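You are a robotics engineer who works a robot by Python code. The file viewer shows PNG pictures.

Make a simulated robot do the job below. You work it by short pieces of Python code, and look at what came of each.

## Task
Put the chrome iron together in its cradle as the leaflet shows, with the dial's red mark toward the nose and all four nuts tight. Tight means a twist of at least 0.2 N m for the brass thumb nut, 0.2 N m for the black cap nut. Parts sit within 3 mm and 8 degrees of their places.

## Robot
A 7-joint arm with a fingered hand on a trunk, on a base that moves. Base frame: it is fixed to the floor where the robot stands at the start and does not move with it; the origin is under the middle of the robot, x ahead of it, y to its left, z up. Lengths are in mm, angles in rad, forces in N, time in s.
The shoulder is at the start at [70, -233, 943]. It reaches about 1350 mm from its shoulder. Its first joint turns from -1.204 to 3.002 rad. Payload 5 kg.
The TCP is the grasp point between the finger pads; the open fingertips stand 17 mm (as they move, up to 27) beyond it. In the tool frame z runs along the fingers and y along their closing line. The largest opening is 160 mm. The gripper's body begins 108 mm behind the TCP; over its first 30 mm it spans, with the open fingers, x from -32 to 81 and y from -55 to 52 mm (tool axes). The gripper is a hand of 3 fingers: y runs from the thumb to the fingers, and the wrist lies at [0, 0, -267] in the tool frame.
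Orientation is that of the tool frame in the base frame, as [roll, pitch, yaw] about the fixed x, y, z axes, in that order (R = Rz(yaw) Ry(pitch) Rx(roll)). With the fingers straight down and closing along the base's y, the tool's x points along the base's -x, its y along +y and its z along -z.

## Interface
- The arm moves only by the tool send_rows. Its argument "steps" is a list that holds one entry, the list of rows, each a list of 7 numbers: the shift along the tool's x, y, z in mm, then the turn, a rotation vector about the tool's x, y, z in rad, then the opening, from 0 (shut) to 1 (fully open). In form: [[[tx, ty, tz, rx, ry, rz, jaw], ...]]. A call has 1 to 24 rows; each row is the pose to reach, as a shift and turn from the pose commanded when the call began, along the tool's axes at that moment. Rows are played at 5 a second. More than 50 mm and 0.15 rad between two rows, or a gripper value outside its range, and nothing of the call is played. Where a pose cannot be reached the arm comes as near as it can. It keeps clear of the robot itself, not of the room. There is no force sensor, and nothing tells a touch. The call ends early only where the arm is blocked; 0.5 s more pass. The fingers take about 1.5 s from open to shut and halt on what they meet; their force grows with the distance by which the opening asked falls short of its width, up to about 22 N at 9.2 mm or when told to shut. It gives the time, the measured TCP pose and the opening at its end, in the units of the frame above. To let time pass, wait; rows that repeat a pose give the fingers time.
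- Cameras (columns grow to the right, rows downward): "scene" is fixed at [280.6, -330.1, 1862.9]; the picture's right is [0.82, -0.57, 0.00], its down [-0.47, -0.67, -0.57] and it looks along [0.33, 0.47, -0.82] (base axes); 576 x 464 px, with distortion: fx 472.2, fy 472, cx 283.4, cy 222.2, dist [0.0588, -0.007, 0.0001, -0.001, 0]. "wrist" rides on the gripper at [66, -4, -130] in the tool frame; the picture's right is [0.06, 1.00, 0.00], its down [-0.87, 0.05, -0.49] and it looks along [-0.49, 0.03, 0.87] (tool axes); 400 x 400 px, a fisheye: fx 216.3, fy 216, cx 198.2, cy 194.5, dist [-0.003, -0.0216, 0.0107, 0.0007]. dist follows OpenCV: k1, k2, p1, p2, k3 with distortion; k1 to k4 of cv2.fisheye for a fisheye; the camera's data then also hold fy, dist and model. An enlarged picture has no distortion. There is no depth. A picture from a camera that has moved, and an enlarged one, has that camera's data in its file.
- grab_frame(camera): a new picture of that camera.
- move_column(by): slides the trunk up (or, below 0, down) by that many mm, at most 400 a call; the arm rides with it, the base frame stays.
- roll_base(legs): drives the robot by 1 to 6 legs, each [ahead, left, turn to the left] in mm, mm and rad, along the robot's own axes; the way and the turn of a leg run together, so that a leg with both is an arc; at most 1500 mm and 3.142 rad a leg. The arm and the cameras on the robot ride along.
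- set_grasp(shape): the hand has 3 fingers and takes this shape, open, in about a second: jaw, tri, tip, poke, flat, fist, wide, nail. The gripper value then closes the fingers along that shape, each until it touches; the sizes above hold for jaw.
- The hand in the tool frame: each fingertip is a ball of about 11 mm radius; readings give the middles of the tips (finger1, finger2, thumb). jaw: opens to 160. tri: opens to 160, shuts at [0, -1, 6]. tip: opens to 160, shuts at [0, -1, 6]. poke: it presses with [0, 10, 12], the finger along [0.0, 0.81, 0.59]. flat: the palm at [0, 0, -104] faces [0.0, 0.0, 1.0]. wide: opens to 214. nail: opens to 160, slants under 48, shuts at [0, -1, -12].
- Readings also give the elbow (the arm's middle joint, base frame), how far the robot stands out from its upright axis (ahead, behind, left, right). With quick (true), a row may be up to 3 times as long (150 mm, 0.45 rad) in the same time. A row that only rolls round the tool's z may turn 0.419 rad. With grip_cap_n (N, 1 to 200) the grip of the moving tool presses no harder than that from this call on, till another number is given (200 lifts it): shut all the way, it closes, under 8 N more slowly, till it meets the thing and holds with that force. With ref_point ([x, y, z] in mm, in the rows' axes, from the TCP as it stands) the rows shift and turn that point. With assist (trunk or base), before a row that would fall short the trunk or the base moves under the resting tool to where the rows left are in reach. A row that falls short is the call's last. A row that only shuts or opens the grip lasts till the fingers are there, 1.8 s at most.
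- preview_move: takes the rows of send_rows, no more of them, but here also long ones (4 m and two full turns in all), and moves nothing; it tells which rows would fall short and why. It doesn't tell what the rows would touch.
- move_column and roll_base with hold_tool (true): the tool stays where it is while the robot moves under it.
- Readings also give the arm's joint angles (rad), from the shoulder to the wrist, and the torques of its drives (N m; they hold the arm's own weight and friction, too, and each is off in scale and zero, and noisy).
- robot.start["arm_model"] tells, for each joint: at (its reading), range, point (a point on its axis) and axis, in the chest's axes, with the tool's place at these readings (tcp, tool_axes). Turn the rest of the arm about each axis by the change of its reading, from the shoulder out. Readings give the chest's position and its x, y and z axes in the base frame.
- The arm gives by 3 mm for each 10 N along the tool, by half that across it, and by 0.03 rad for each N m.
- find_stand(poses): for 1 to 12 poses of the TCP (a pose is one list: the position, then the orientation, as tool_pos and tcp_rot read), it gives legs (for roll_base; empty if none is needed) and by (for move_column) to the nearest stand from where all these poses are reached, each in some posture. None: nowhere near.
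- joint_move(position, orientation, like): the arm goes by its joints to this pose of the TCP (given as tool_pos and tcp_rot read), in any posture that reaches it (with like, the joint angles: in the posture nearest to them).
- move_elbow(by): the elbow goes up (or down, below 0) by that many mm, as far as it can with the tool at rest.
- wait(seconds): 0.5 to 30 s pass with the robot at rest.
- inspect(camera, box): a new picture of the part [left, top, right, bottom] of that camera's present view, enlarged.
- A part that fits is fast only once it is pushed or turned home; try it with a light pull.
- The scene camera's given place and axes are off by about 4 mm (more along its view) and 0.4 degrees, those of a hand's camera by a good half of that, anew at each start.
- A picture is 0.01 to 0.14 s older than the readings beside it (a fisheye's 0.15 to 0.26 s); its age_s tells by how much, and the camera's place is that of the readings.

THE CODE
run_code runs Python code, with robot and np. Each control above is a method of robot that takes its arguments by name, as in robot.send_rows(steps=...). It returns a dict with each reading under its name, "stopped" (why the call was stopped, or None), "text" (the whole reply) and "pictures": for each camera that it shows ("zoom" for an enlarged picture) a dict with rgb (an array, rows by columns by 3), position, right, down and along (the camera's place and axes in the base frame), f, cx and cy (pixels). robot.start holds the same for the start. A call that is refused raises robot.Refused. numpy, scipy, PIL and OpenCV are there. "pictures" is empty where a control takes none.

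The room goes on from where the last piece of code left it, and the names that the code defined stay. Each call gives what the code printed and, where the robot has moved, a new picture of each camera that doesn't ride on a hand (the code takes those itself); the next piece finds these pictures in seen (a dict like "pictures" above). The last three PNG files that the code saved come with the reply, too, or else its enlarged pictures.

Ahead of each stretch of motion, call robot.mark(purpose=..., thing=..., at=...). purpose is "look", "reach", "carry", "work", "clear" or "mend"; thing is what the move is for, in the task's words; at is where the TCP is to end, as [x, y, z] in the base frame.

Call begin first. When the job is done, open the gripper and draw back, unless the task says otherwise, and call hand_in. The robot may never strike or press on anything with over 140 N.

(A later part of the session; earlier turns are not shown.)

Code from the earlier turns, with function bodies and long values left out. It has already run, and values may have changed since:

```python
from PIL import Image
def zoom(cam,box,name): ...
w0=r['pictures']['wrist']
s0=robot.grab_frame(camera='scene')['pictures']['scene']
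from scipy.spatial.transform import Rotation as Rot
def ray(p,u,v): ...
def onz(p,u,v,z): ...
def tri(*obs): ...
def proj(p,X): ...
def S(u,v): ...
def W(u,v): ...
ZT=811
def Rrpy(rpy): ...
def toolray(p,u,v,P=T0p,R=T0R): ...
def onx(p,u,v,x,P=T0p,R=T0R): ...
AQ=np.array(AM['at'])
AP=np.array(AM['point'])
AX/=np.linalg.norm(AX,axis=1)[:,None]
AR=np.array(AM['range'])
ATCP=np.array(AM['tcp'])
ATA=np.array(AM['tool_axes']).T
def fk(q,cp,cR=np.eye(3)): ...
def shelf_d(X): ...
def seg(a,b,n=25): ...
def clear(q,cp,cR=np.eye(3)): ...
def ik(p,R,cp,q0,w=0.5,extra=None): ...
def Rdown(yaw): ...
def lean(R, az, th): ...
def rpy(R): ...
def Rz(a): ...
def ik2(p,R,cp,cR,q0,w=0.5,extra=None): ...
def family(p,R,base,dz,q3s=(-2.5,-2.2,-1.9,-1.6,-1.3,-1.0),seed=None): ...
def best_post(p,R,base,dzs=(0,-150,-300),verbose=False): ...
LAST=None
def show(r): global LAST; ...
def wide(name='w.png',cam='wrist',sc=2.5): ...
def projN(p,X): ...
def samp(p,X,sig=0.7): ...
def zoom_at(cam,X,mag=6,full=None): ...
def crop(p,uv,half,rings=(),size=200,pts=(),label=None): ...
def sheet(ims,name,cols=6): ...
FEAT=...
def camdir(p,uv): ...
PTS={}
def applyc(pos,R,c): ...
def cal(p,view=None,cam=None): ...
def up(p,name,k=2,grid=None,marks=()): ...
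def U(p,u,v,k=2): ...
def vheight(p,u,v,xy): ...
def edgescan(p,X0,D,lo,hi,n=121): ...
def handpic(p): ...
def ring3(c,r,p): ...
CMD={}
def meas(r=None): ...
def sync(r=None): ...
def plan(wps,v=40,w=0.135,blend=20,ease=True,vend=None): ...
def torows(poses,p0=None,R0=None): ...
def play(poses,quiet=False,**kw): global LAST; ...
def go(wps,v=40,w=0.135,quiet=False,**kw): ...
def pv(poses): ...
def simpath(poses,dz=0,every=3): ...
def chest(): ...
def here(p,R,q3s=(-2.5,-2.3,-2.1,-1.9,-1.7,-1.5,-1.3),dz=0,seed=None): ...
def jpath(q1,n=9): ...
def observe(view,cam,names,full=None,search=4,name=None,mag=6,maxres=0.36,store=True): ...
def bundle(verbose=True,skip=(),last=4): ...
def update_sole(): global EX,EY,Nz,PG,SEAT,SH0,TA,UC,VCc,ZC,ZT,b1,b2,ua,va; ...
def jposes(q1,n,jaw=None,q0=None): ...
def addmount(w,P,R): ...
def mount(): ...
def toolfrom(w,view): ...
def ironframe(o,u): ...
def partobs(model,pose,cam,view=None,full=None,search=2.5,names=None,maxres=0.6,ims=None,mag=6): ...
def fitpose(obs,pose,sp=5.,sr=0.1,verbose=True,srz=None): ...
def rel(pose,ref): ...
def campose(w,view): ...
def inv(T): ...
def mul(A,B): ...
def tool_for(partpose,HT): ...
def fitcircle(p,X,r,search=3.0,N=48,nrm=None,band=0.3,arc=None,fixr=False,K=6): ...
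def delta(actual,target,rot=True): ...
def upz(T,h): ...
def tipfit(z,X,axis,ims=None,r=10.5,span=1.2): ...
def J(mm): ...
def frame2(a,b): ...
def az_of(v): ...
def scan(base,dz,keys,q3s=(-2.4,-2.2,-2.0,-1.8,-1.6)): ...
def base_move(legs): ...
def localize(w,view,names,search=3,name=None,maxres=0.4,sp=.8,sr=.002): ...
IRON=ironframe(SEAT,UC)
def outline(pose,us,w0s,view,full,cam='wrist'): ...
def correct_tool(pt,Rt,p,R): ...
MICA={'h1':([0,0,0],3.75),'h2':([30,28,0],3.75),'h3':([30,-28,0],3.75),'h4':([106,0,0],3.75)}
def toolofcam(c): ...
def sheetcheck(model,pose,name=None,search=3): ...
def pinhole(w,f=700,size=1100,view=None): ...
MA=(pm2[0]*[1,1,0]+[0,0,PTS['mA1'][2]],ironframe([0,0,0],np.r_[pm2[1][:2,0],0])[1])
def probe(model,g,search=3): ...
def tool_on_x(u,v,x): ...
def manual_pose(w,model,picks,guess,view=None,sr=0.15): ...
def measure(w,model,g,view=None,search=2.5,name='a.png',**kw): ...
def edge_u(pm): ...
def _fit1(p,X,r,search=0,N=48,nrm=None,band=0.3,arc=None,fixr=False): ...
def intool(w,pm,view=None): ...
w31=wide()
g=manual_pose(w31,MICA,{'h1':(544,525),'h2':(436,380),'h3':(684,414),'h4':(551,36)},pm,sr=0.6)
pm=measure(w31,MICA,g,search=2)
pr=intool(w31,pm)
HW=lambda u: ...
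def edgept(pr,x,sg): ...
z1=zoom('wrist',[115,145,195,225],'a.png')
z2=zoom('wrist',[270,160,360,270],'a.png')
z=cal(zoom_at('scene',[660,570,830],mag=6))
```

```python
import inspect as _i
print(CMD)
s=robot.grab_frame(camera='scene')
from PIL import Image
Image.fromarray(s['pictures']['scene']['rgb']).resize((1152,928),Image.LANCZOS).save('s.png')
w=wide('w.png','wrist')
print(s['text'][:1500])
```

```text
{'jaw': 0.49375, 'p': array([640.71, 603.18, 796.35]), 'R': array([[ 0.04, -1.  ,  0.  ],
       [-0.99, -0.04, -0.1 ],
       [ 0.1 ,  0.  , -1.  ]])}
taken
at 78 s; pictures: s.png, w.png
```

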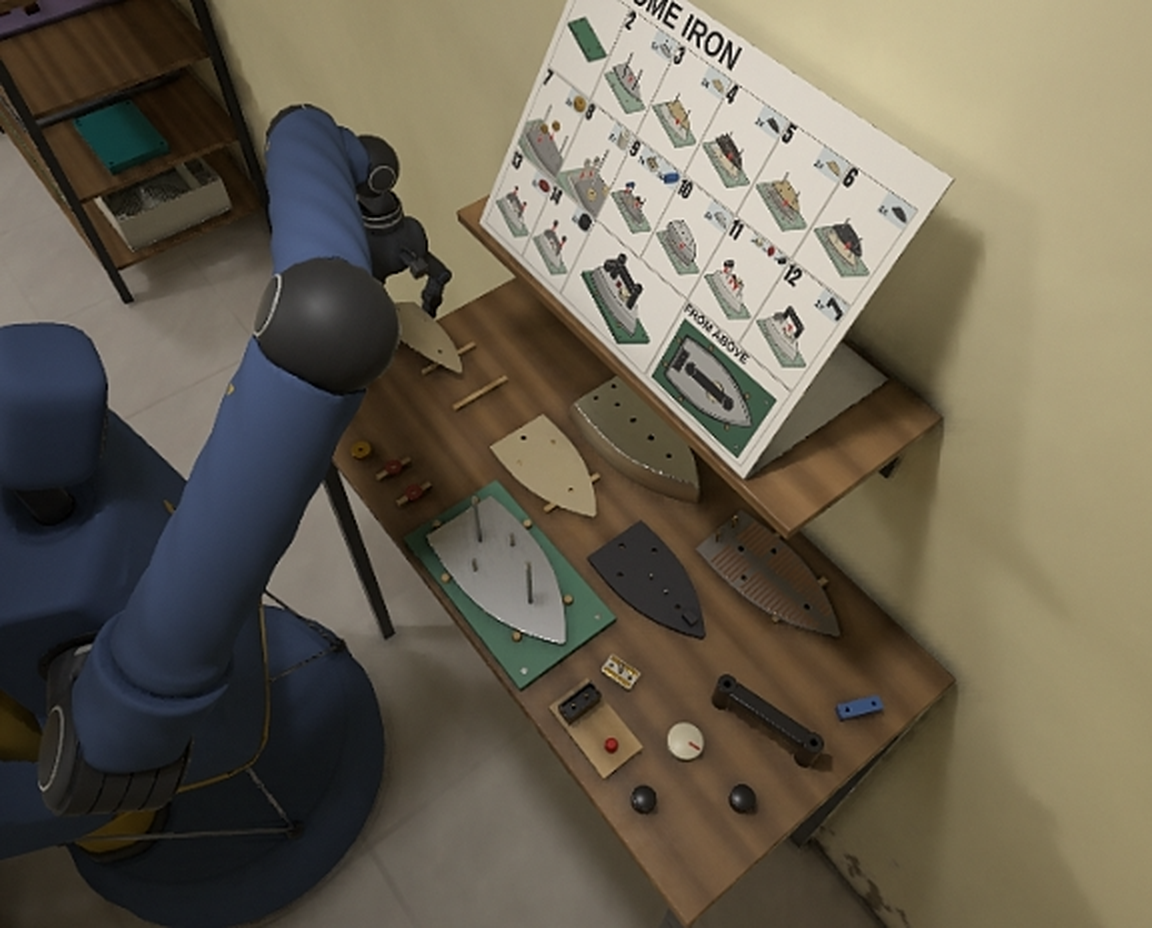

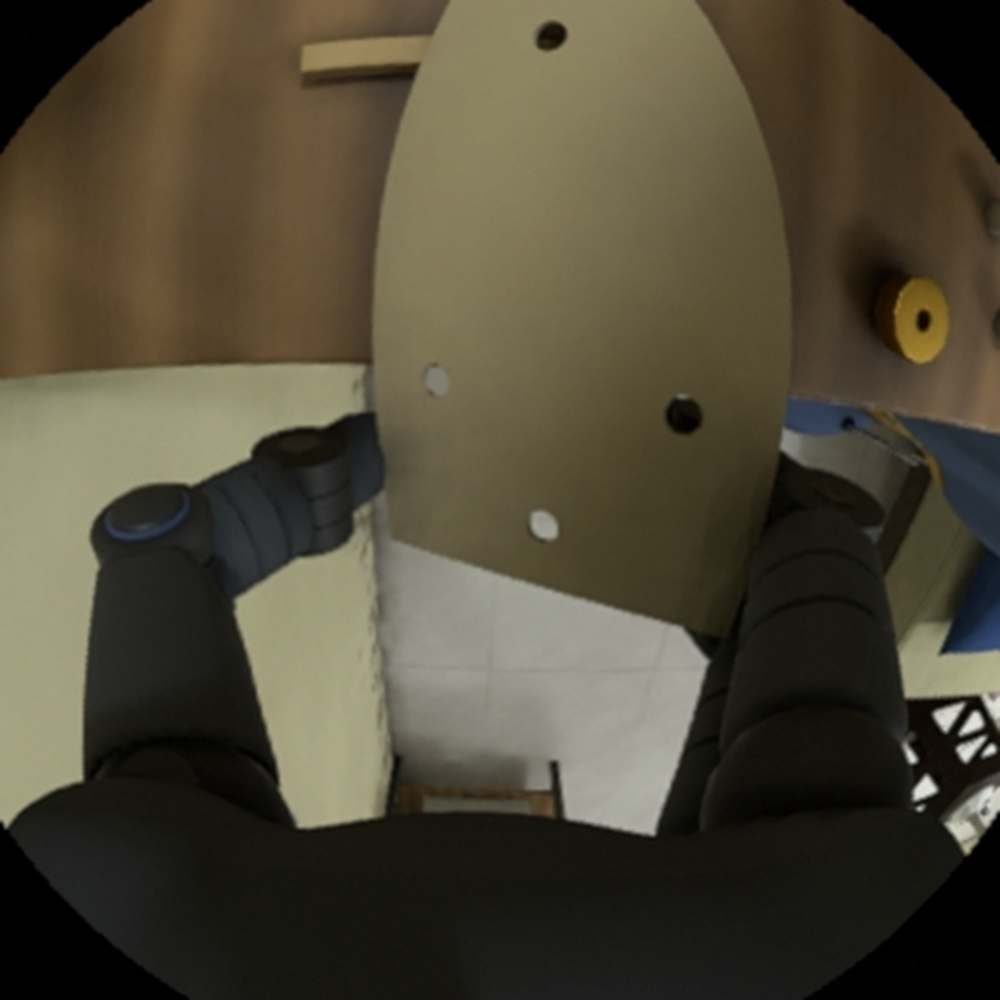

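```python
z1=zoom('scene',[335,245,431,322],'z1.png')
z2=zoom('scene',[236,180,356,277],'z2.png')
z3=zoom('scene',[180,130,276,207],'z3.png')
print({k:np.round(v,1).tolist() for k,v in PTS.items()})
print(FEAT.keys())
print(robot.start['arm_model'])
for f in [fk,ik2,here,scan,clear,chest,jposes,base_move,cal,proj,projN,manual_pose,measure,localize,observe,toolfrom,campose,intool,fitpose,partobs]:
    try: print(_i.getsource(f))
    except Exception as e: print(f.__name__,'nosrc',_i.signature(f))
```

```text
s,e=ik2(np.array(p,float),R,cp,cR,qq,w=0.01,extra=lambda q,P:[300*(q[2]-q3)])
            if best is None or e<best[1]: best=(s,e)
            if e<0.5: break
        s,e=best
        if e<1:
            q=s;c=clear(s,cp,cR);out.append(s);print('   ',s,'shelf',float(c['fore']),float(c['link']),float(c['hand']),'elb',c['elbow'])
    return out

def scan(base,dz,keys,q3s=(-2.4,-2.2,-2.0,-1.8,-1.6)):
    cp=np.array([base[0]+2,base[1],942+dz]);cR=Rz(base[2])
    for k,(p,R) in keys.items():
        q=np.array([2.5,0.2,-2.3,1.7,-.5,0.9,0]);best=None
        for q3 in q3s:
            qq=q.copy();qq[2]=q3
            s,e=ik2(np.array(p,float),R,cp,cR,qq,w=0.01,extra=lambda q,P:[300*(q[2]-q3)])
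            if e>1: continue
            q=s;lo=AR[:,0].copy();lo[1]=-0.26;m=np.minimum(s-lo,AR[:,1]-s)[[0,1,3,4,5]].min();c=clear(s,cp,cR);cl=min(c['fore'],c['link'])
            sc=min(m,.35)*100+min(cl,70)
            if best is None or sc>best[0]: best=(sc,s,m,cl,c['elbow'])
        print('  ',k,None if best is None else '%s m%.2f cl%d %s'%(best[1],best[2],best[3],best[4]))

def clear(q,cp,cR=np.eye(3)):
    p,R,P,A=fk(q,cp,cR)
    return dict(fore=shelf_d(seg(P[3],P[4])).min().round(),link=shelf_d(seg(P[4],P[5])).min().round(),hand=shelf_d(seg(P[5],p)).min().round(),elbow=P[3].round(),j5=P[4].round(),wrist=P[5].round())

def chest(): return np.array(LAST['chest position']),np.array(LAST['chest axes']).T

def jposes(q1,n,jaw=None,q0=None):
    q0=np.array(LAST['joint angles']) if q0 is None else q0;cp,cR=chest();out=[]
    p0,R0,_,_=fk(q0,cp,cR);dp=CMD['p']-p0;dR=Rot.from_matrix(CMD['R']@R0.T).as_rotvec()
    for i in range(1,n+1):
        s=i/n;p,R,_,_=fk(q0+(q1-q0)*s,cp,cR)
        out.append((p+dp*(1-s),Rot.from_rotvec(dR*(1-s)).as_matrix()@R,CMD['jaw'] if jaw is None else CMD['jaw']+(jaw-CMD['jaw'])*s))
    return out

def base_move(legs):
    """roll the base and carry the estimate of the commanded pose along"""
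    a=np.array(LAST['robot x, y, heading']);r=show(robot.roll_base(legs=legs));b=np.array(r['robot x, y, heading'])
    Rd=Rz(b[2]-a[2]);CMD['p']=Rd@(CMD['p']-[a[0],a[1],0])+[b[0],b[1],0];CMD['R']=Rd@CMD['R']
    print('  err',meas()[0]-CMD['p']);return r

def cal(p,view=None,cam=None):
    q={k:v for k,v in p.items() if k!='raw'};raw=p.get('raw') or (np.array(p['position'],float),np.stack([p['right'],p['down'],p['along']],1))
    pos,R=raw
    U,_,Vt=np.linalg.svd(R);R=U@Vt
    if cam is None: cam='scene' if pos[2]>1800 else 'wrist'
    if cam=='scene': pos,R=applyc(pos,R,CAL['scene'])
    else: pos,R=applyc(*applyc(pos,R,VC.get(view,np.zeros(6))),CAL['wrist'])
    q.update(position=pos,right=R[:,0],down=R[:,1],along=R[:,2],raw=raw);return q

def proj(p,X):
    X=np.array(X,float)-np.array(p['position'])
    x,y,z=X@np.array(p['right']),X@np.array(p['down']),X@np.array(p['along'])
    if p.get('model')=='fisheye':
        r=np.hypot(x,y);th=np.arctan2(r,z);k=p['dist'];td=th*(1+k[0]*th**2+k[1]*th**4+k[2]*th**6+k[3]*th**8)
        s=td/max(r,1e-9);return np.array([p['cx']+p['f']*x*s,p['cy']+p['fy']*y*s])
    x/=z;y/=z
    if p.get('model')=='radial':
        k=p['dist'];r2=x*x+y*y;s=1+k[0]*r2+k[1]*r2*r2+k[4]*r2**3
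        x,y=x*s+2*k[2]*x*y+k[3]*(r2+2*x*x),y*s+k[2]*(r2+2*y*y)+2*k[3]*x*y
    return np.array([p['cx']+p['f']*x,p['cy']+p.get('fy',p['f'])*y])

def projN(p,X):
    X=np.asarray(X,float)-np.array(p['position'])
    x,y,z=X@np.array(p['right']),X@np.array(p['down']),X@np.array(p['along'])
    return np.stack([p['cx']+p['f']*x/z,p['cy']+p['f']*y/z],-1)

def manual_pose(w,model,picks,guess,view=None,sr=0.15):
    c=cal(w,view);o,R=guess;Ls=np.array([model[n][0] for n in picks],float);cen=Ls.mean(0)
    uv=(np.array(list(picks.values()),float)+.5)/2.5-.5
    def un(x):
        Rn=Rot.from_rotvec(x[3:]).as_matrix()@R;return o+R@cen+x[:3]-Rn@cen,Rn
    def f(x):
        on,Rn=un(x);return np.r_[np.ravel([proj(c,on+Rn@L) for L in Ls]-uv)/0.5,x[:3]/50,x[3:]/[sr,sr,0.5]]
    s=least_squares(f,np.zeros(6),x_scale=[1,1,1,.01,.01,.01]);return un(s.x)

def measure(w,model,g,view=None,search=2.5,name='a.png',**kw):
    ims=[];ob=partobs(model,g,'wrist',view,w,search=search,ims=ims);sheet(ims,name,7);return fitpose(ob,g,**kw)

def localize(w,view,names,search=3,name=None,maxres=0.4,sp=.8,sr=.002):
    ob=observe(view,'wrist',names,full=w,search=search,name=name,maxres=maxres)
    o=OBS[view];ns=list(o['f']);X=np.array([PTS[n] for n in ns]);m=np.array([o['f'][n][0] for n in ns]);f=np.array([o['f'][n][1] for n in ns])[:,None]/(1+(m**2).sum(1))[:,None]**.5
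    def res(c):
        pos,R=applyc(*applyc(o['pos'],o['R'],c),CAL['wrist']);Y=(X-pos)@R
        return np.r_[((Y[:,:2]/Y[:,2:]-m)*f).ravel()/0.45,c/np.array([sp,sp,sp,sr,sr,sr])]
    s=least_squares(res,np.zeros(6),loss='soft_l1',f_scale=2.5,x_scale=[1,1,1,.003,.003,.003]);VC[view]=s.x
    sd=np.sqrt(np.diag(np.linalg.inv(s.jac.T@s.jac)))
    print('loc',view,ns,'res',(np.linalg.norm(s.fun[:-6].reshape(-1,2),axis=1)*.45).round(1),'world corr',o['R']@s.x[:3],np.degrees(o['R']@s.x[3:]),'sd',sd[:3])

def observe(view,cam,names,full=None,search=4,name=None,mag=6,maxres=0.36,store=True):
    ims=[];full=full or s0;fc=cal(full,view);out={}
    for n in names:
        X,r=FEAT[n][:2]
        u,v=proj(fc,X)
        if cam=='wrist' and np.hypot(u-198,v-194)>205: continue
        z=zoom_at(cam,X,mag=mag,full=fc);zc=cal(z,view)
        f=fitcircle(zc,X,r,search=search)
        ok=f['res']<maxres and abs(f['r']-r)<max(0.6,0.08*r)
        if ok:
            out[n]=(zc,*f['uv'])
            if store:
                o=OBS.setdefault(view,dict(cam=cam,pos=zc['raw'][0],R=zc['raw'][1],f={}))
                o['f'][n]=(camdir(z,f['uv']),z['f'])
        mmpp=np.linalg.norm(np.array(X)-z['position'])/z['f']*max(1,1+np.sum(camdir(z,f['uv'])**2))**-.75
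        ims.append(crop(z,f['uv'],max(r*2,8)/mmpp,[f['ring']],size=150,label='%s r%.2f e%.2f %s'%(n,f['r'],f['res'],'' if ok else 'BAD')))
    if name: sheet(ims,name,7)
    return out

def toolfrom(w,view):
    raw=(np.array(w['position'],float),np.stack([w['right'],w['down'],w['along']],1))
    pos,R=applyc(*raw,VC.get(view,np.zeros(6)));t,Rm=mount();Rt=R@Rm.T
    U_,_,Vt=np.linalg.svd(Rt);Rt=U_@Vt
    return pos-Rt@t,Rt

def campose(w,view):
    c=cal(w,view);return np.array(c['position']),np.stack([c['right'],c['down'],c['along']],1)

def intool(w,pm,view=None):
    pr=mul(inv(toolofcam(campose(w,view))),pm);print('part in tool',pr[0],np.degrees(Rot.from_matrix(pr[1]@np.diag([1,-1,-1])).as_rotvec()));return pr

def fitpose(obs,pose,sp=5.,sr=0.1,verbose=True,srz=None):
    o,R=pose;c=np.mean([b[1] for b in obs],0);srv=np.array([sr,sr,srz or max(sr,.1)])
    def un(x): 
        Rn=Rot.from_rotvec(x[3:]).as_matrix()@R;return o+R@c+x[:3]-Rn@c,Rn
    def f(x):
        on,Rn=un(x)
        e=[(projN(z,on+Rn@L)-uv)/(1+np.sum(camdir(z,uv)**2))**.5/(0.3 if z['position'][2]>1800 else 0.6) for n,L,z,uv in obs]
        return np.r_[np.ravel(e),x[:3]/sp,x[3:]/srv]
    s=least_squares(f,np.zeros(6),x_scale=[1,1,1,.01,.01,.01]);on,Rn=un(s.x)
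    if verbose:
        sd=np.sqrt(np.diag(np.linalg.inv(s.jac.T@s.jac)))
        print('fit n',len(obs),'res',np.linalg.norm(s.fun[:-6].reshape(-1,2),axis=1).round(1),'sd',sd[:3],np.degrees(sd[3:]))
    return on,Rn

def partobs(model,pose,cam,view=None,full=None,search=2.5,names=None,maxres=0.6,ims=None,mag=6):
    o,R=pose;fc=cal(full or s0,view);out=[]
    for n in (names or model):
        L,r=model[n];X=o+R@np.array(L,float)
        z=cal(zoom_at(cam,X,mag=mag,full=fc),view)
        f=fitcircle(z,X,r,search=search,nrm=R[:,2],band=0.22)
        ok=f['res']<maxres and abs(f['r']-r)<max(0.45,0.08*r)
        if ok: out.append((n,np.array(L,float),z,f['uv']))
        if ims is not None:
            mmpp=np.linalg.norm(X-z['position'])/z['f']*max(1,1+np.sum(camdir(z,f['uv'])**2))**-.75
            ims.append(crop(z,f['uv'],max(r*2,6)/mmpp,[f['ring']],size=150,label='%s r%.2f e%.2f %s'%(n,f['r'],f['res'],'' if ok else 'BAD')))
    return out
at 78 s; pictures: z1.png, z2.png, z3.png
```

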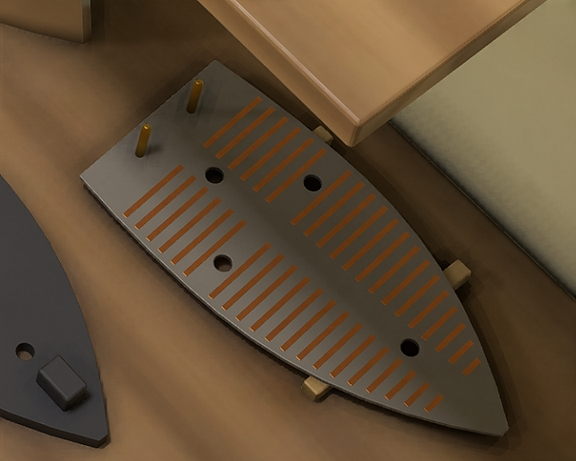

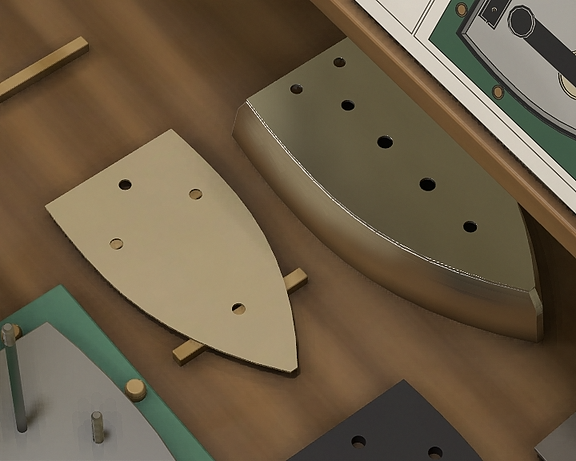

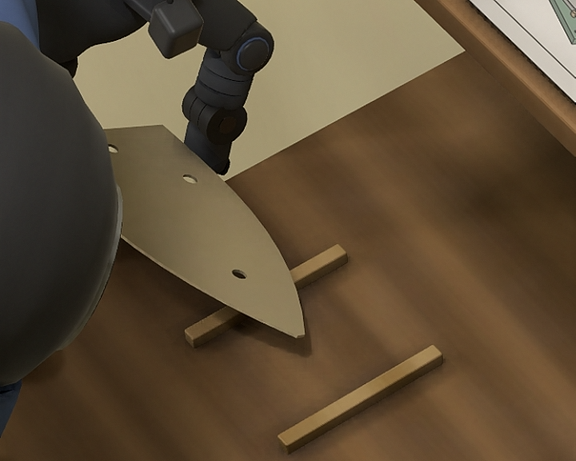

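```python
fn=wide.__code__.co_filename;print(fn,show.__code__.co_filename,edge_u.__code__.co_filename)
import linecache
ks=[k for k in linecache.cache if k[:4]==fn[:4]]
print(ks[:80])
print({k:np.round(v,1).tolist() for k,v in PTS.items()})
print(robot.start['arm_model'])
Image.fromarray(s0['rgb']).resize((1152,928),Image.LANCZOS).save('s0.png')
```

```text
code23 code22 code74
['code0', 'code1', 'code2', 'code3', 'code4', 'code5', 'code6', 'code7', 'code8', 'code9', 'code10', 'code11', 'code12', 'code13', 'code14', 'code15', 'code16', 'code17', 'code18', 'code19', 'code20', 'code21', 'code22', 'code23', 'code24', 'code25', 'code26', 'code27', 'code28', 'code29', 'code30', 'code31', 'code32', 'code33', 'code34', 'code35', 'code36', 'code37', 'code38', 'code39', 'code40', 'code41', 'code42', 'code43', 'code44', 'code45', 'code46', 'code47', 'code48', 'code49', 'code50', 'code51', 'code52', 'code53', 'code54', 'code55', 'code56', 'code57', 'code58', 'code59', 'code60', 'code61', 'code62', 'code63', 'code64', 'code65', 'code66', 'code67', 'code68', 'code69', 'code70', 'code71', 'code72', 'code73', 'code74', 'code75', 'code76', 'code77', 'code78', 'code79']
{'cv1': [768.7, 292.6, 837.7], 'cv2': [800.8, 294.4, 837.7], 'cv3': [786.1, 266.5, 837.7], 'cv4': [787.8, 233.6, 837.7], 'cv5': [789.6, 196.8, 837.7], 'cv6': [791.4, 160.9, 837.7], 'el1': [791.8, 11.9, 810.1], 'el2': [823.2, -14.2, 810.1], 'el3': [767.8, -21.2, 810.1], 'el4': [804.8, -92.9, 810.1], 'mA1': [638.2, 518.7, 809.2], 'mA2': [667.7, 490.1, 809.2], 'mA3': [611.8, 487.3, 809.2], 'mA4': [643.5, 412.9, 809.3], 'mB1': [661.3, 309.9, 809.3], 'mB2': [690.8, 281.4, 809.2], 'mB3': [635.0, 278.5, 809.2], 'mB4': [666.6, 204.1, 809.2], 'nutA': [525.0, 533.1, 811.5], 'nutB': [470.9, 416.6, 811.4], 'pp1': [671.8, 100.4, 807.6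], 'pp2': [701.2, 72.0, 807.6], 'pp3': [645.4, 69.2, 807.7], 'pp4': [677.1, -5.0, 807.6], 'scrF': [589.9, 38.5, 811.8], 'scrN': [480.5, 33.0, 811.8], 'wash1': [493.6, 368.3, 810.0], 'wash2': [496.1, 318.3, 810.0]}
{'at': [2.95903, -0.2522, -1.94028, 1.23657, 1.17548, 1.65911, -2.32617], 'range': [[-1.15192, 2.96706], [-0.40143, 2.56563], [-2.56563, 2.56563], [0.03491, 2.51327], [-1.46608, 1.46608], [-2.00713, 2.00713], [-3.00197, 3.00197]], 'point': [[68.3, -145.4, 0.6], [68.3, -233.3, 0.6], [97.6, -191.3, 161.1], [177.9, -59.3, 524.6], [330.0, 335.0, 577.0], [261.6, 399.3, 585.1], [261.8, 399.3, 530.1]], 'axis': [[0.0, -1.0, -0.0001], [0.9837, 0.0, -0.1798], [0.1741, 0.2494, 0.9526], [-0.9335, 0.3497, 0.0791], [0.0616, -0.0607, 0.9963], [-0.6855, -0.7281, -0.0019], [0.0025, 0.0003, -1.0]], 'slides': [False, False, False, False, False, False, False], 'tcp': [262.3, 399.4, 318.4], 'tool_axes': [[-1.0, -0.0001, -0.0025], [-0.0001, 1.0, 0.0003], [0.0025, 0.0003, -1.0]]}
at 78 s; pictures: s0.png
```

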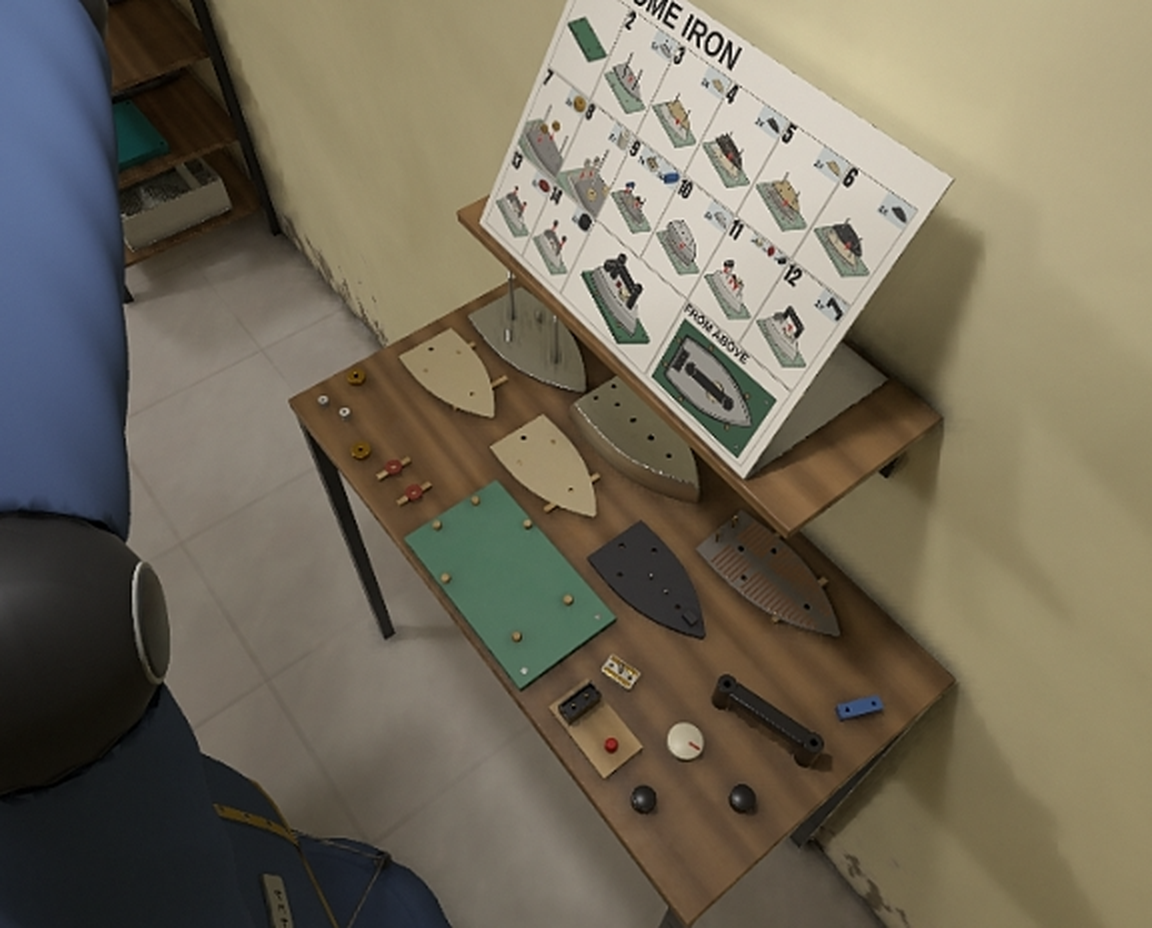

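```python
robot.mark(purpose='mend',thing='mica sheet',at=[647,597,796])
wA=wide();pA=measure(wA,MICA,pm,search=3);print(rel(pA,pm))
tp=CMD['p']+CMD['R']@np.array([0,-5.0,0])
r=play([(tp,CMD['R'],J(89))]*3);print(r['fingertips'])
wB=wide('b.png')
try:
    pB=measure(wB,MICA,pA,search=6);print(rel(pB,pA))
except Exception as e: print(e)
```

```text
fit n 4 res [0.3 0.4 0.1 0.2] sd [0.05 0.06 0.11] [0.15 0.27 0.07]
(array([-0.03, -0.03,  0.01]), array([-0.03, -0.01,  0.01]))
t 78.5 pos [645.1, 597.7, 796.2] rot [3.138, -0.102, -1.533] open 87.4 stopped None
  q [ 2.5  -0.2  -1.74  1.68 -1.19  0.86 -0.03] elbow [429.2, 244.4, 1240.6] base [85.9, 461.6, -0.356] chest z 806.2 shelf: 154.0 222.0 223.0
  err [-0.61 -5.7  -0.14] [-0.25  0.03 -0.38]
[[15.0, 54.7, 5.8], [-15.0, 53.8, 5.8], [0.0, -56.2, 4.6]]
matmul: Input operand 1 does not have enough dimensions (has 0, gufunc core with signature (n?,k),(k,m?)->(n?,m?) requires 1)
at 78 s; pictures: scene, w.png, b.png, a.png
```

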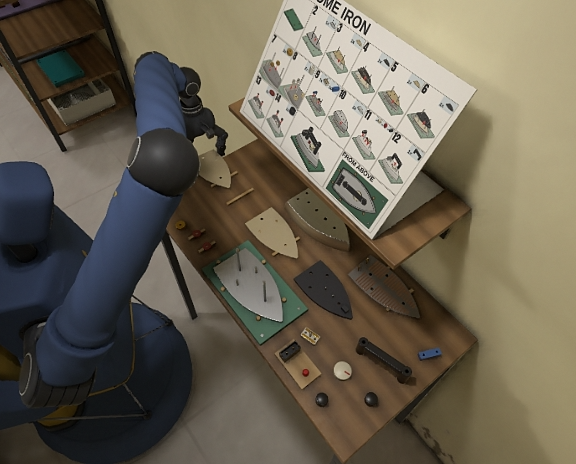

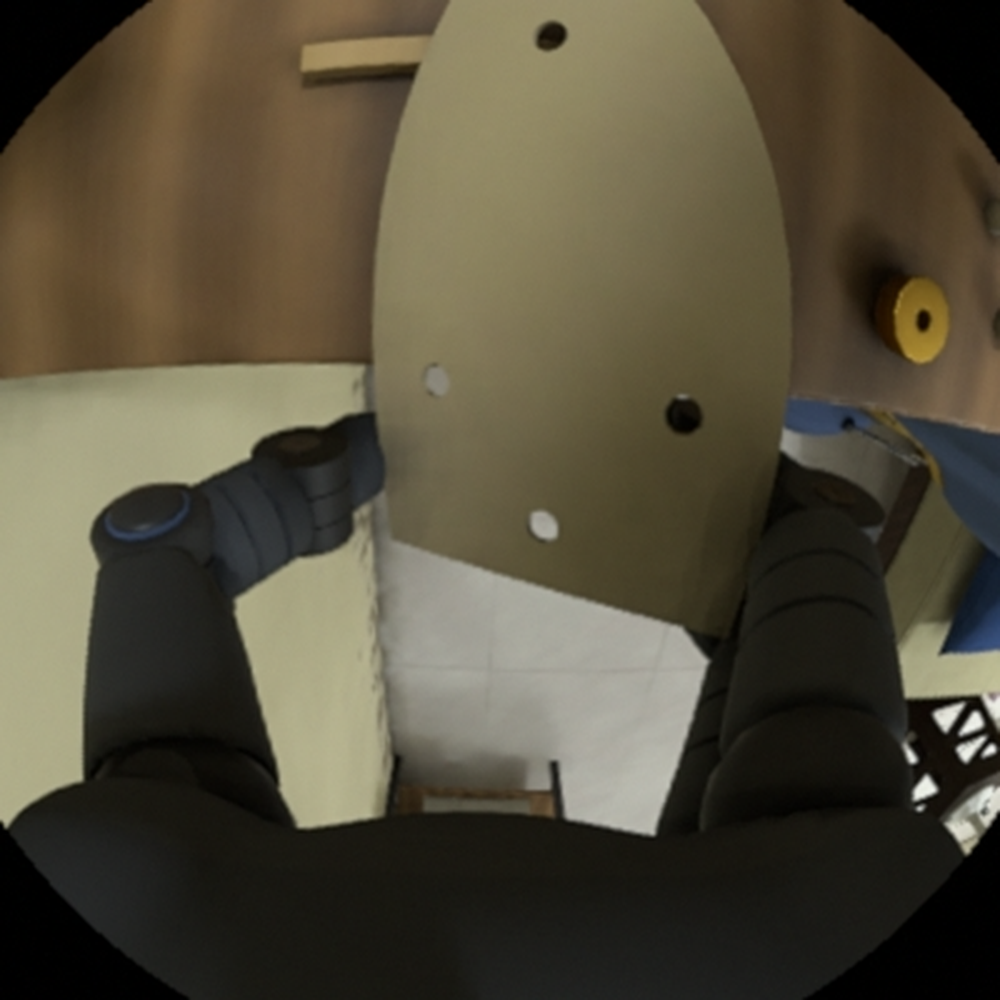

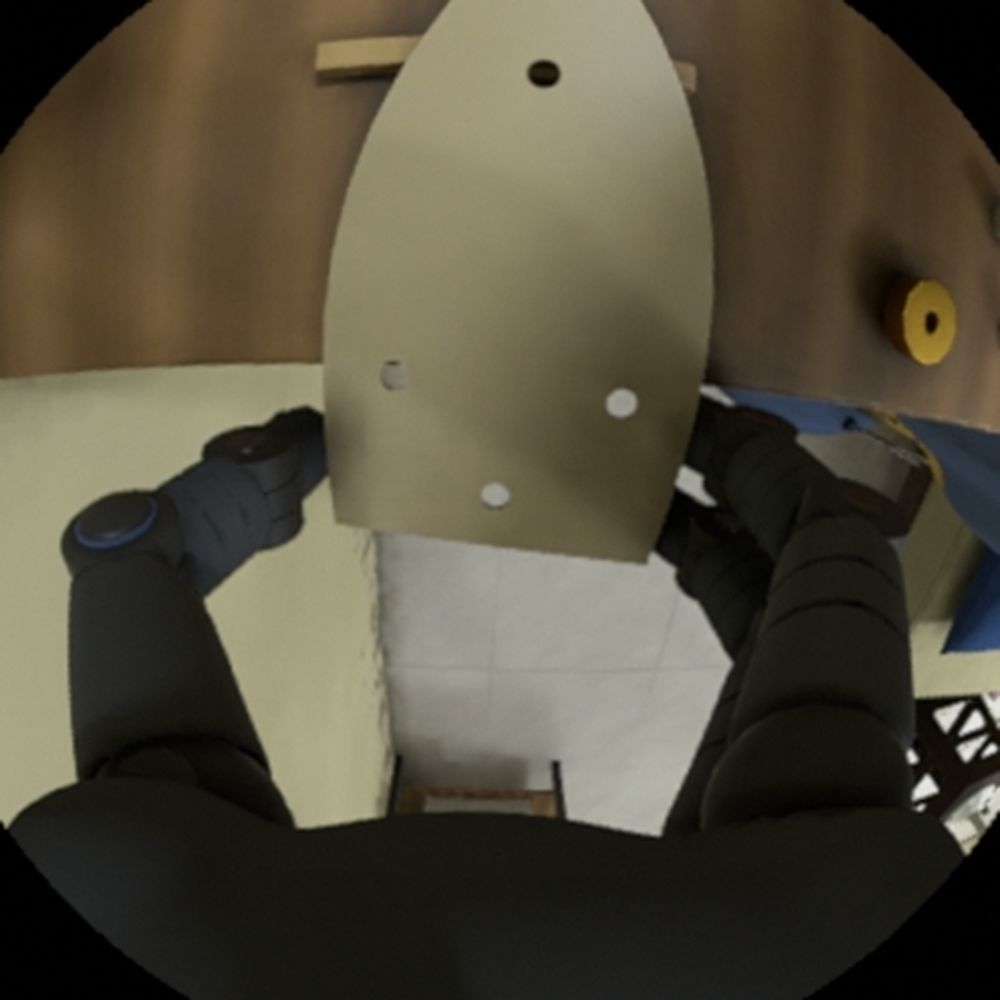

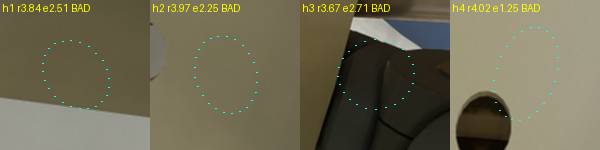

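```python
wB=wide('b.png')
g=manual_pose(wB,MICA,{'h1':(495,495),'h2':(395,375),'h3':(622,403),'h4':(544,73)},pm,sr=0.5)
pB=measure(wB,MICA,g,search=4);print(pB[0],np.degrees(Rot.from_matrix(MA[1].T@pB[1]).as_rotvec()));intool(wB,pB)
print('u at edge',edge_u(pB));print(MICA)
z1=zoom('wrist',[105,150,165,210],'a.png');z2=zoom('wrist',[250,150,325,225],'a.png');sheet([z1['rgb'],z2['rgb']],'a.png',2)
```

```text
fit n 4 res [0.7 0.7 1.  0.6] sd [0.05 0.06 0.12] [0.24 0.37 0.07]
[640.85 604.07 803.4 ] [-4.55 -4.54 -0.28]
part in tool [-5.78  2.59 -7.23] [-4.4  -1.31  1.81]
u at edge 35.877859069257994
{'h1': ([0, 0, 0], 3.75), 'h2': ([30, 28, 0], 3.75), 'h3': ([30, -28, 0], 3.75), 'h4': ([106, 0, 0], 3.75)}
at 78 s; pictures: b.png, a.png
```

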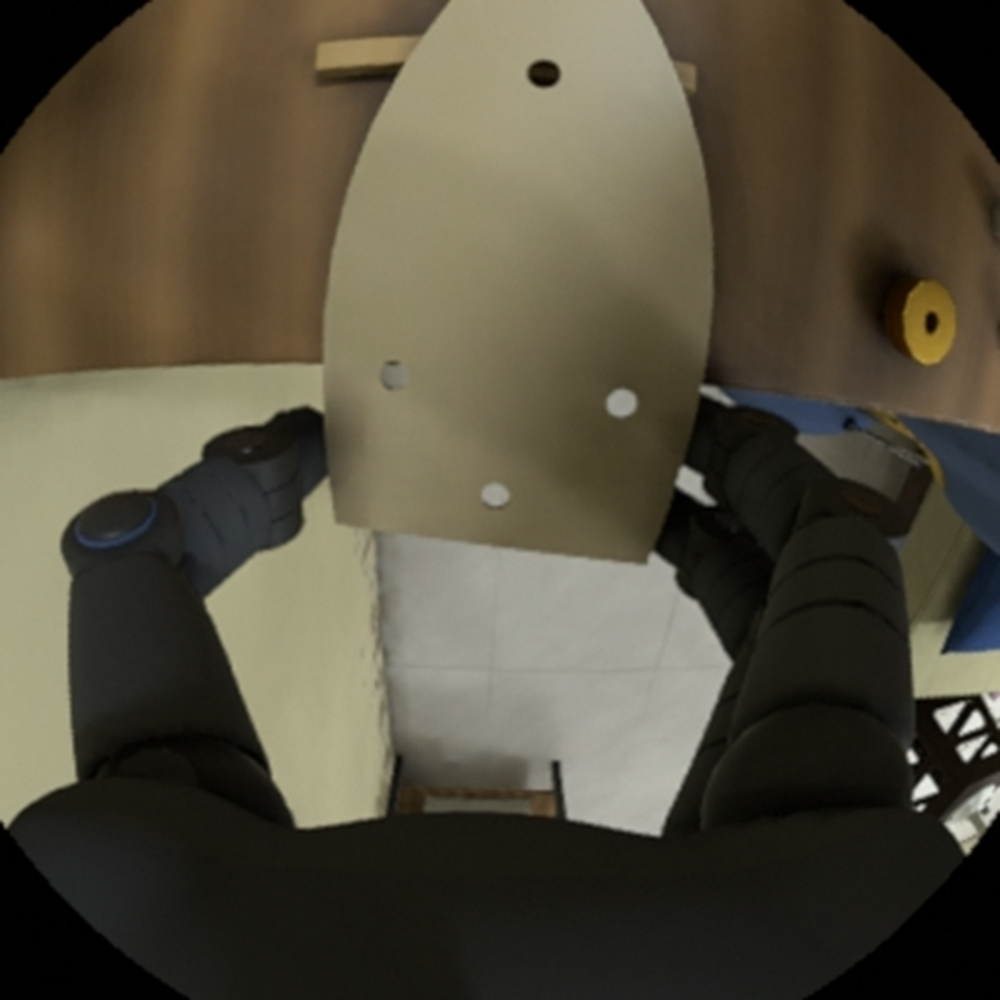

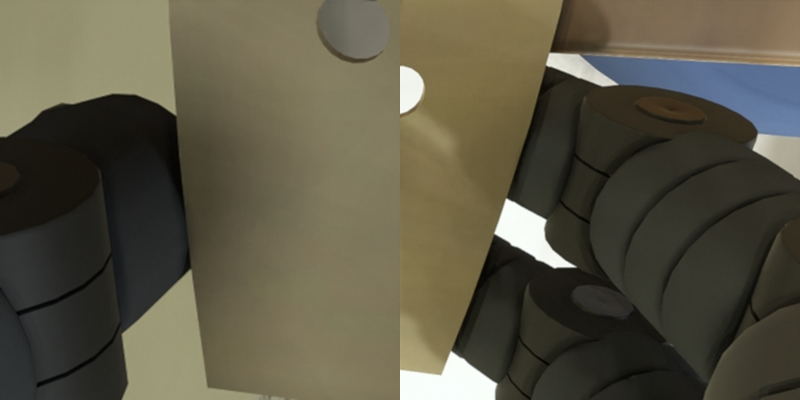

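```python
import time
def rodr(a,t):
    K=np.array([[0,-a[2],a[1]],[a[2],0,-a[0]],[-a[1],a[0],0]]);return np.eye(3)+np.sin(t)*K+(1-np.cos(t))*(K@K)
AXn=AX/np.linalg.norm(AX,axis=1)[:,None]
KK=[np.array([[0,-a[2],a[1]],[a[2],0,-a[0]],[-a[1],a[0],0]]) for a in AXn];K2=[k@k for k in KK];I3=np.eye(3)
def fkf(q,cp,cR):
    R=cR;t=cp;P=np.empty((7,3));A=np.empty((7,3));d=q-AQ;s=np.sin(d);c=1-np.cos(d)
    for i in range(7):
        P[i]=R@AP[i]+t;A[i]=R@AXn[i];R=R@(I3+s[i]*KK[i]+c[i]*K2[i]);t=P[i]-R@AP[i]
    return R@ATCP+t,R@ATA,P,A
def logR(R):
    v=np.array([R[2,1]-R[1,2],R[0,2]-R[2,0],R[1,0]-R[0,1]])/2;s=np.linalg.norm(v);c=(np.trace(R)-1)/2
    return v*(np.arctan2(s,c)/s) if s>1e-9 else v
QLO=AR[:,0].copy();QLO[1]=-0.26;QHI=AR[:,1].copy()
def ikf(p,R,cp,cR,q,it=40,center=0.0):
    q=q.copy()
    for k in range(it):
        pp,RR,P,A=fkf(q,cp,cR);e=np.r_[p-pp,300*logR(R@RR.T)];ne=np.linalg.norm(e)
        if ne<0.05 and (not center or k>it-4): break
        Jm=np.vstack([np.cross(A,pp-P).T,300*A.T]);Ji=Jm.T@np.linalg.inv(Jm@Jm.T+(1+ne*2)*np.eye(6));dq=Ji@e
        if center and k<it-6:
            gq=np.exp(-(q-QLO)/0.2)-np.exp(-(QHI-q)/0.2);gq=np.clip(gq,-1,1);n=gq-Ji@(Jm@gq);dq=dq+center*n
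        m=np.abs(dq).max()
        q=q+dq*min(1,0.4/max(m,1e-9))
        q=np.clip(q,QLO-0.3,QHI+0.3)
    return q,ne
def marg(q): return np.minimum(q-QLO,QHI-q)
def chestof(base,z): return np.array([base[0],base[1],z]),Rz(base[2])
def bodyclear(P,p,base,z):
    X=np.vstack([seg(P[3],P[4],10),seg(P[4],P[5],3),seg(P[5],p,5)]);return (np.hypot(X[:,0]-base[0],X[:,1]-base[1])).min()
def chain(keys,base,z,q0,verbose=False):
    cp,cR=chestof(base,z);q=q0.copy();worst=9;out=[]
    for n,(p,R) in keys:
        q,e=ikf(np.array(p,float),R,cp,cR,q,it=30,center=0.3);m=marg(q).min() if e<1 else -1
        pp,RR,P,A=fkf(q,cp,cR);c=clear(q,cp,cR);bc=bodyclear(P,pp,base,z);worst=min(worst,m,(bc-230)/300)
        out.append(q)
        if verbose: print('  ',n,q,'m%.2f'%m,'j',marg(q).argmin()+1,'elb',P[3].round(),'j5',P[4].round(),'body %d'%bc,'shelf',float(c['fore']),float(c['link']))
    return worst,out
def Rface(Rp,a,thumb_top=True,pitch=0):
    z=np.cos(a)*Rp[:,1]-np.sin(a)*Rp[:,0];y=-Rp[:,2] if thumb_top else Rp[:,2]
    R=np.stack([np.cross(y,z),y,z],1);return R@rodr([1,0,0],-pitch if thumb_top else pitch)
qn=np.array(LAST['joint angles']);res=[];t0=time.time()
PA=(pB[0],MA[1])
for a in (-10,-30,-50):
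  for tt in (True,False):
    if tt and a==-10: continue
    Ra=Rface(MA[1],np.radians(a),tt);Rc=Rface(IRON[1],np.radians(a),tt);ga=pB[0]+MA[1]@[2,-28,0];gc=IRON[0]+IRON[1]@[2,-28,0]
    keys=[('pre',(ga-70*Ra[:,2],Ra)),('pinch',(ga,Ra)),('up',(ga+[-40,-100,130],Ra)),('over',(gc+[0,0,115],Rc)),('low',(gc+[0,0,60],Rc))]
    for base in [(86,462,-0.356),(86,462,-0.9),(86,650,-0.4),(86,650,-0.9),(86,800,-0.5),(86,800,-1.0),(150,900,-1.0)]:
        for z in (806,1100):
            wv,qs=chain(keys,base,z,qn);res.append((round(wv,2),a,tt,base,z))
res.sort(key=lambda r:-r[0]);print(time.time()-t0)
for r_ in res[:30]: print(r_)
```

```text
4.1307783126831055
(np.float64(-0.02), -10, False, (150, 900, -1.0), 1100)
(np.float64(-0.12), -10, False, (86, 650, -0.9), 806)
(np.float64(-0.13), -10, False, (86, 800, -1.0), 806)
(np.float64(-0.22), -10, False, (150, 900, -1.0), 806)
(np.float64(-0.28), -10, False, (86, 800, -1.0), 1100)
(-1, -10, False, (86, 462, -0.356), 806)
(-1, -10, False, (86, 462, -0.356), 1100)
(-1, -10, False, (86, 462, -0.9), 806)
(-1, -10, False, (86, 462, -0.9), 1100)
(-1, -10, False, (86, 650, -0.4), 806)
(-1, -10, False, (86, 650, -0.4), 1100)
(-1, -10, False, (86, 650, -0.9), 1100)
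(-1, -10, False, (86, 800, -0.5), 806)
(-1, -10, False, (86, 800, -0.5), 1100)
(-1, -30, True, (86, 462, -0.356), 806)
(-1, -30, True, (86, 462, -0.356), 1100)
(-1, -30, True, (86, 462, -0.9), 806)
(-1, -30, True, (86, 462, -0.9), 1100)
(-1, -30, True, (86, 650, -0.4), 806)
(-1, -30, True, (86, 650, -0.4), 1100)
(-1, -30, True, (86, 650, -0.9), 806)
(-1, -30, True, (86, 650, -0.9), 1100)
(-1, -30, True, (86, 800, -0.5), 806)
(-1, -30, True, (86, 800, -0.5), 1100)
(-1, -30, True, (86, 800, -1.0), 806)
(-1, -30, True, (86, 800, -1.0), 1100)
(-1, -30, True, (150, 900, -1.0), 806)
(-1, -30, True, (150, 900, -1.0), 1100)
(-1, -30, False, (86, 462, -0.356), 806)
(-1, -30, False, (86, 462, -0.356), 1100)
at 78 s; pictures: none, as the robot has not moved
```

```python
rng=np.random.default_rng(0)
def bestq(p,R,base,z,n=6,seeds=None):
    cp,cR=chestof(base,z);best=(-9,None)
    for q0 in (seeds or [])+[QLO+(QHI-QLO)*rng.uniform(.15,.85,7) for _ in range(n)]:
        q,e=ikf(np.array(p,float),R,cp,cR,q0,it=45,center=0.3)
        if e>1: continue
        pp,RR,P,A=fkf(q,cp,cR);m=min(marg(q).min(),(bodyclear(P,pp,base,z)-200)/300)
        if m>best[0]: best=(m,q)
    return best
t0=time.time()
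gc=IRON[0]+IRON[1]@[2,-28,0]+[0,0,85]
for base in [(86,462,-0.356),(86,462,-1.0),(86,700,-0.4),(86,700,-1.0),(86,250,0),(86,100,0.3),(86,900,-0.8)]:
    print(base)
    for z in (700,900,1200):
        print('  z',z,[(a,round(float(bestq(gc,Rface(IRON[1],np.radians(a)),base,z,4,[qn])[0]),2)) for a in (-60,-30,0,30,60)])
print(time.time()-t0)
```

```text
(86, 462, -0.356)
  z 700 [(-60, -0.4), (-30, -0.27), (0, -0.3), (30, -0.15), (60, 0.09)]
  z 900 [(-60, -9.0), (-30, -9.0), (0, -9.0), (30, -0.28), (60, -0.01)]
  z 1200 [(-60, -0.6), (-30, -9.0), (0, -0.14), (30, -0.02), (60, 0.19)]
(86, 462, -1.0)
  z 700 [(-60, -0.53), (-30, -0.14), (0, -0.06), (30, 0.11), (60, 0.38)]
  z 900 [(-60, -9.0), (-30, -0.14), (0, -0.17), (30, 0.01), (60, 0.3)]
  z 1200 [(-60, -0.53), (-30, -0.3), (0, 0.06), (30, 0.22), (60, 0.48)]
(86, 700, -0.4)
  z 700 [(-60, -0.15), (-30, -0.2), (0, -0.05), (30, 0.2), (60, 0.47)]
  z 900 [(-60, -0.24), (-30, -9.0), (0, -0.17), (30, 0.11), (60, 0.4)]
  z 1200 [(-60, -0.02), (-30, -0.05), (0, 0.07), (30, 0.3), (60, 0.56)]
(86, 700, -1.0)
  z 700 [(-60, 0.06), (-30, 0.07), (0, 0.19), (30, 0.44), (60, 0.76)]
  z 900 [(-60, -9.0), (-30, -0.04), (0, 0.09), (30, 0.36), (60, 0.7)]
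  z 1200 [(-60, -0.03), (-30, 0.04), (0, 0.28), (30, 0.54), (60, 0.73)]
(86, 250, 0)
  z 700 [(-60, -0.55), (-30, -9.0), (0, -9.0), (30, -9.0), (60, -0.2)]
  z 900 [(-60, -9.0), (-30, -9.0), (0, -9.0), (30, -9.0), (60, -9.0)]
  z 1200 [(-60, -9.0), (-30, -9.0), (0, -9.0), (30, -0.17), (60, -0.07)]
(86, 100, 0.3)
  z 700 [(-60, -9.0), (-30, -0.45), (0, -9.0), (30, -9.0), (60, -0.28)]
  z 900 [(-60, -9.0), (-30, -9.0), (0, -9.0), (30, -9.0), (60, -9.0)]
  z 1200 [(-60, -9.0), (-30, -0.4), (0, -9.0), (30, -9.0), (60, -0.13)]
(86, 900, -0.8)
  z 700 [(-60, 0.21), (-30, 0.23), (0, 0.43), (30, 0.73), (60, 0.65)]
  z 900 [(-60, 0.13), (-30, 0.13), (0, 0.34), (30, 0.67), (60, 0.67)]
  z 1200 [(-60, 0.17), (-30, 0.31), (0, 0.5), (30, 0.77), (60, 0.61)]
8.41434359550476
at 78 s; pictures: none, as the robot has not moved
```

```python
from PIL import ImageDraw
def floorgrid(p,name,sc,z=0):
    c=cal(p);im=Image.fromarray(p['rgb']).resize((int(p['rgb'].shape[1]*sc),int(p['rgb'].shape[0]*sc)),Image.LANCZOS);d=ImageDraw.Draw(im)
    for x in range(-800,1001,200):
        for y in range(-400,2201,200):
            X=np.array([x,y,z])
            if (X-c['position'])@c['along']/np.linalg.norm(X-c['position'])<0.45: continue
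            u,v=(proj(c,X)+.5)*sc;d.ellipse([u-2,v-2,u+2,v+2],fill='red');d.text((u+3,v-5),'%d,%d'%(x/100,y/100),fill='cyan')
    im.save(name)
sc_=robot.grab_frame(camera='scene')['pictures']['scene']
floorgrid(sc_,'a.png',2);floorgrid(wB,'b.png',2.5);floorgrid(w0,'c.png',2.5)
```

```text
at 78 s; pictures: a.png, b.png, c.png
```

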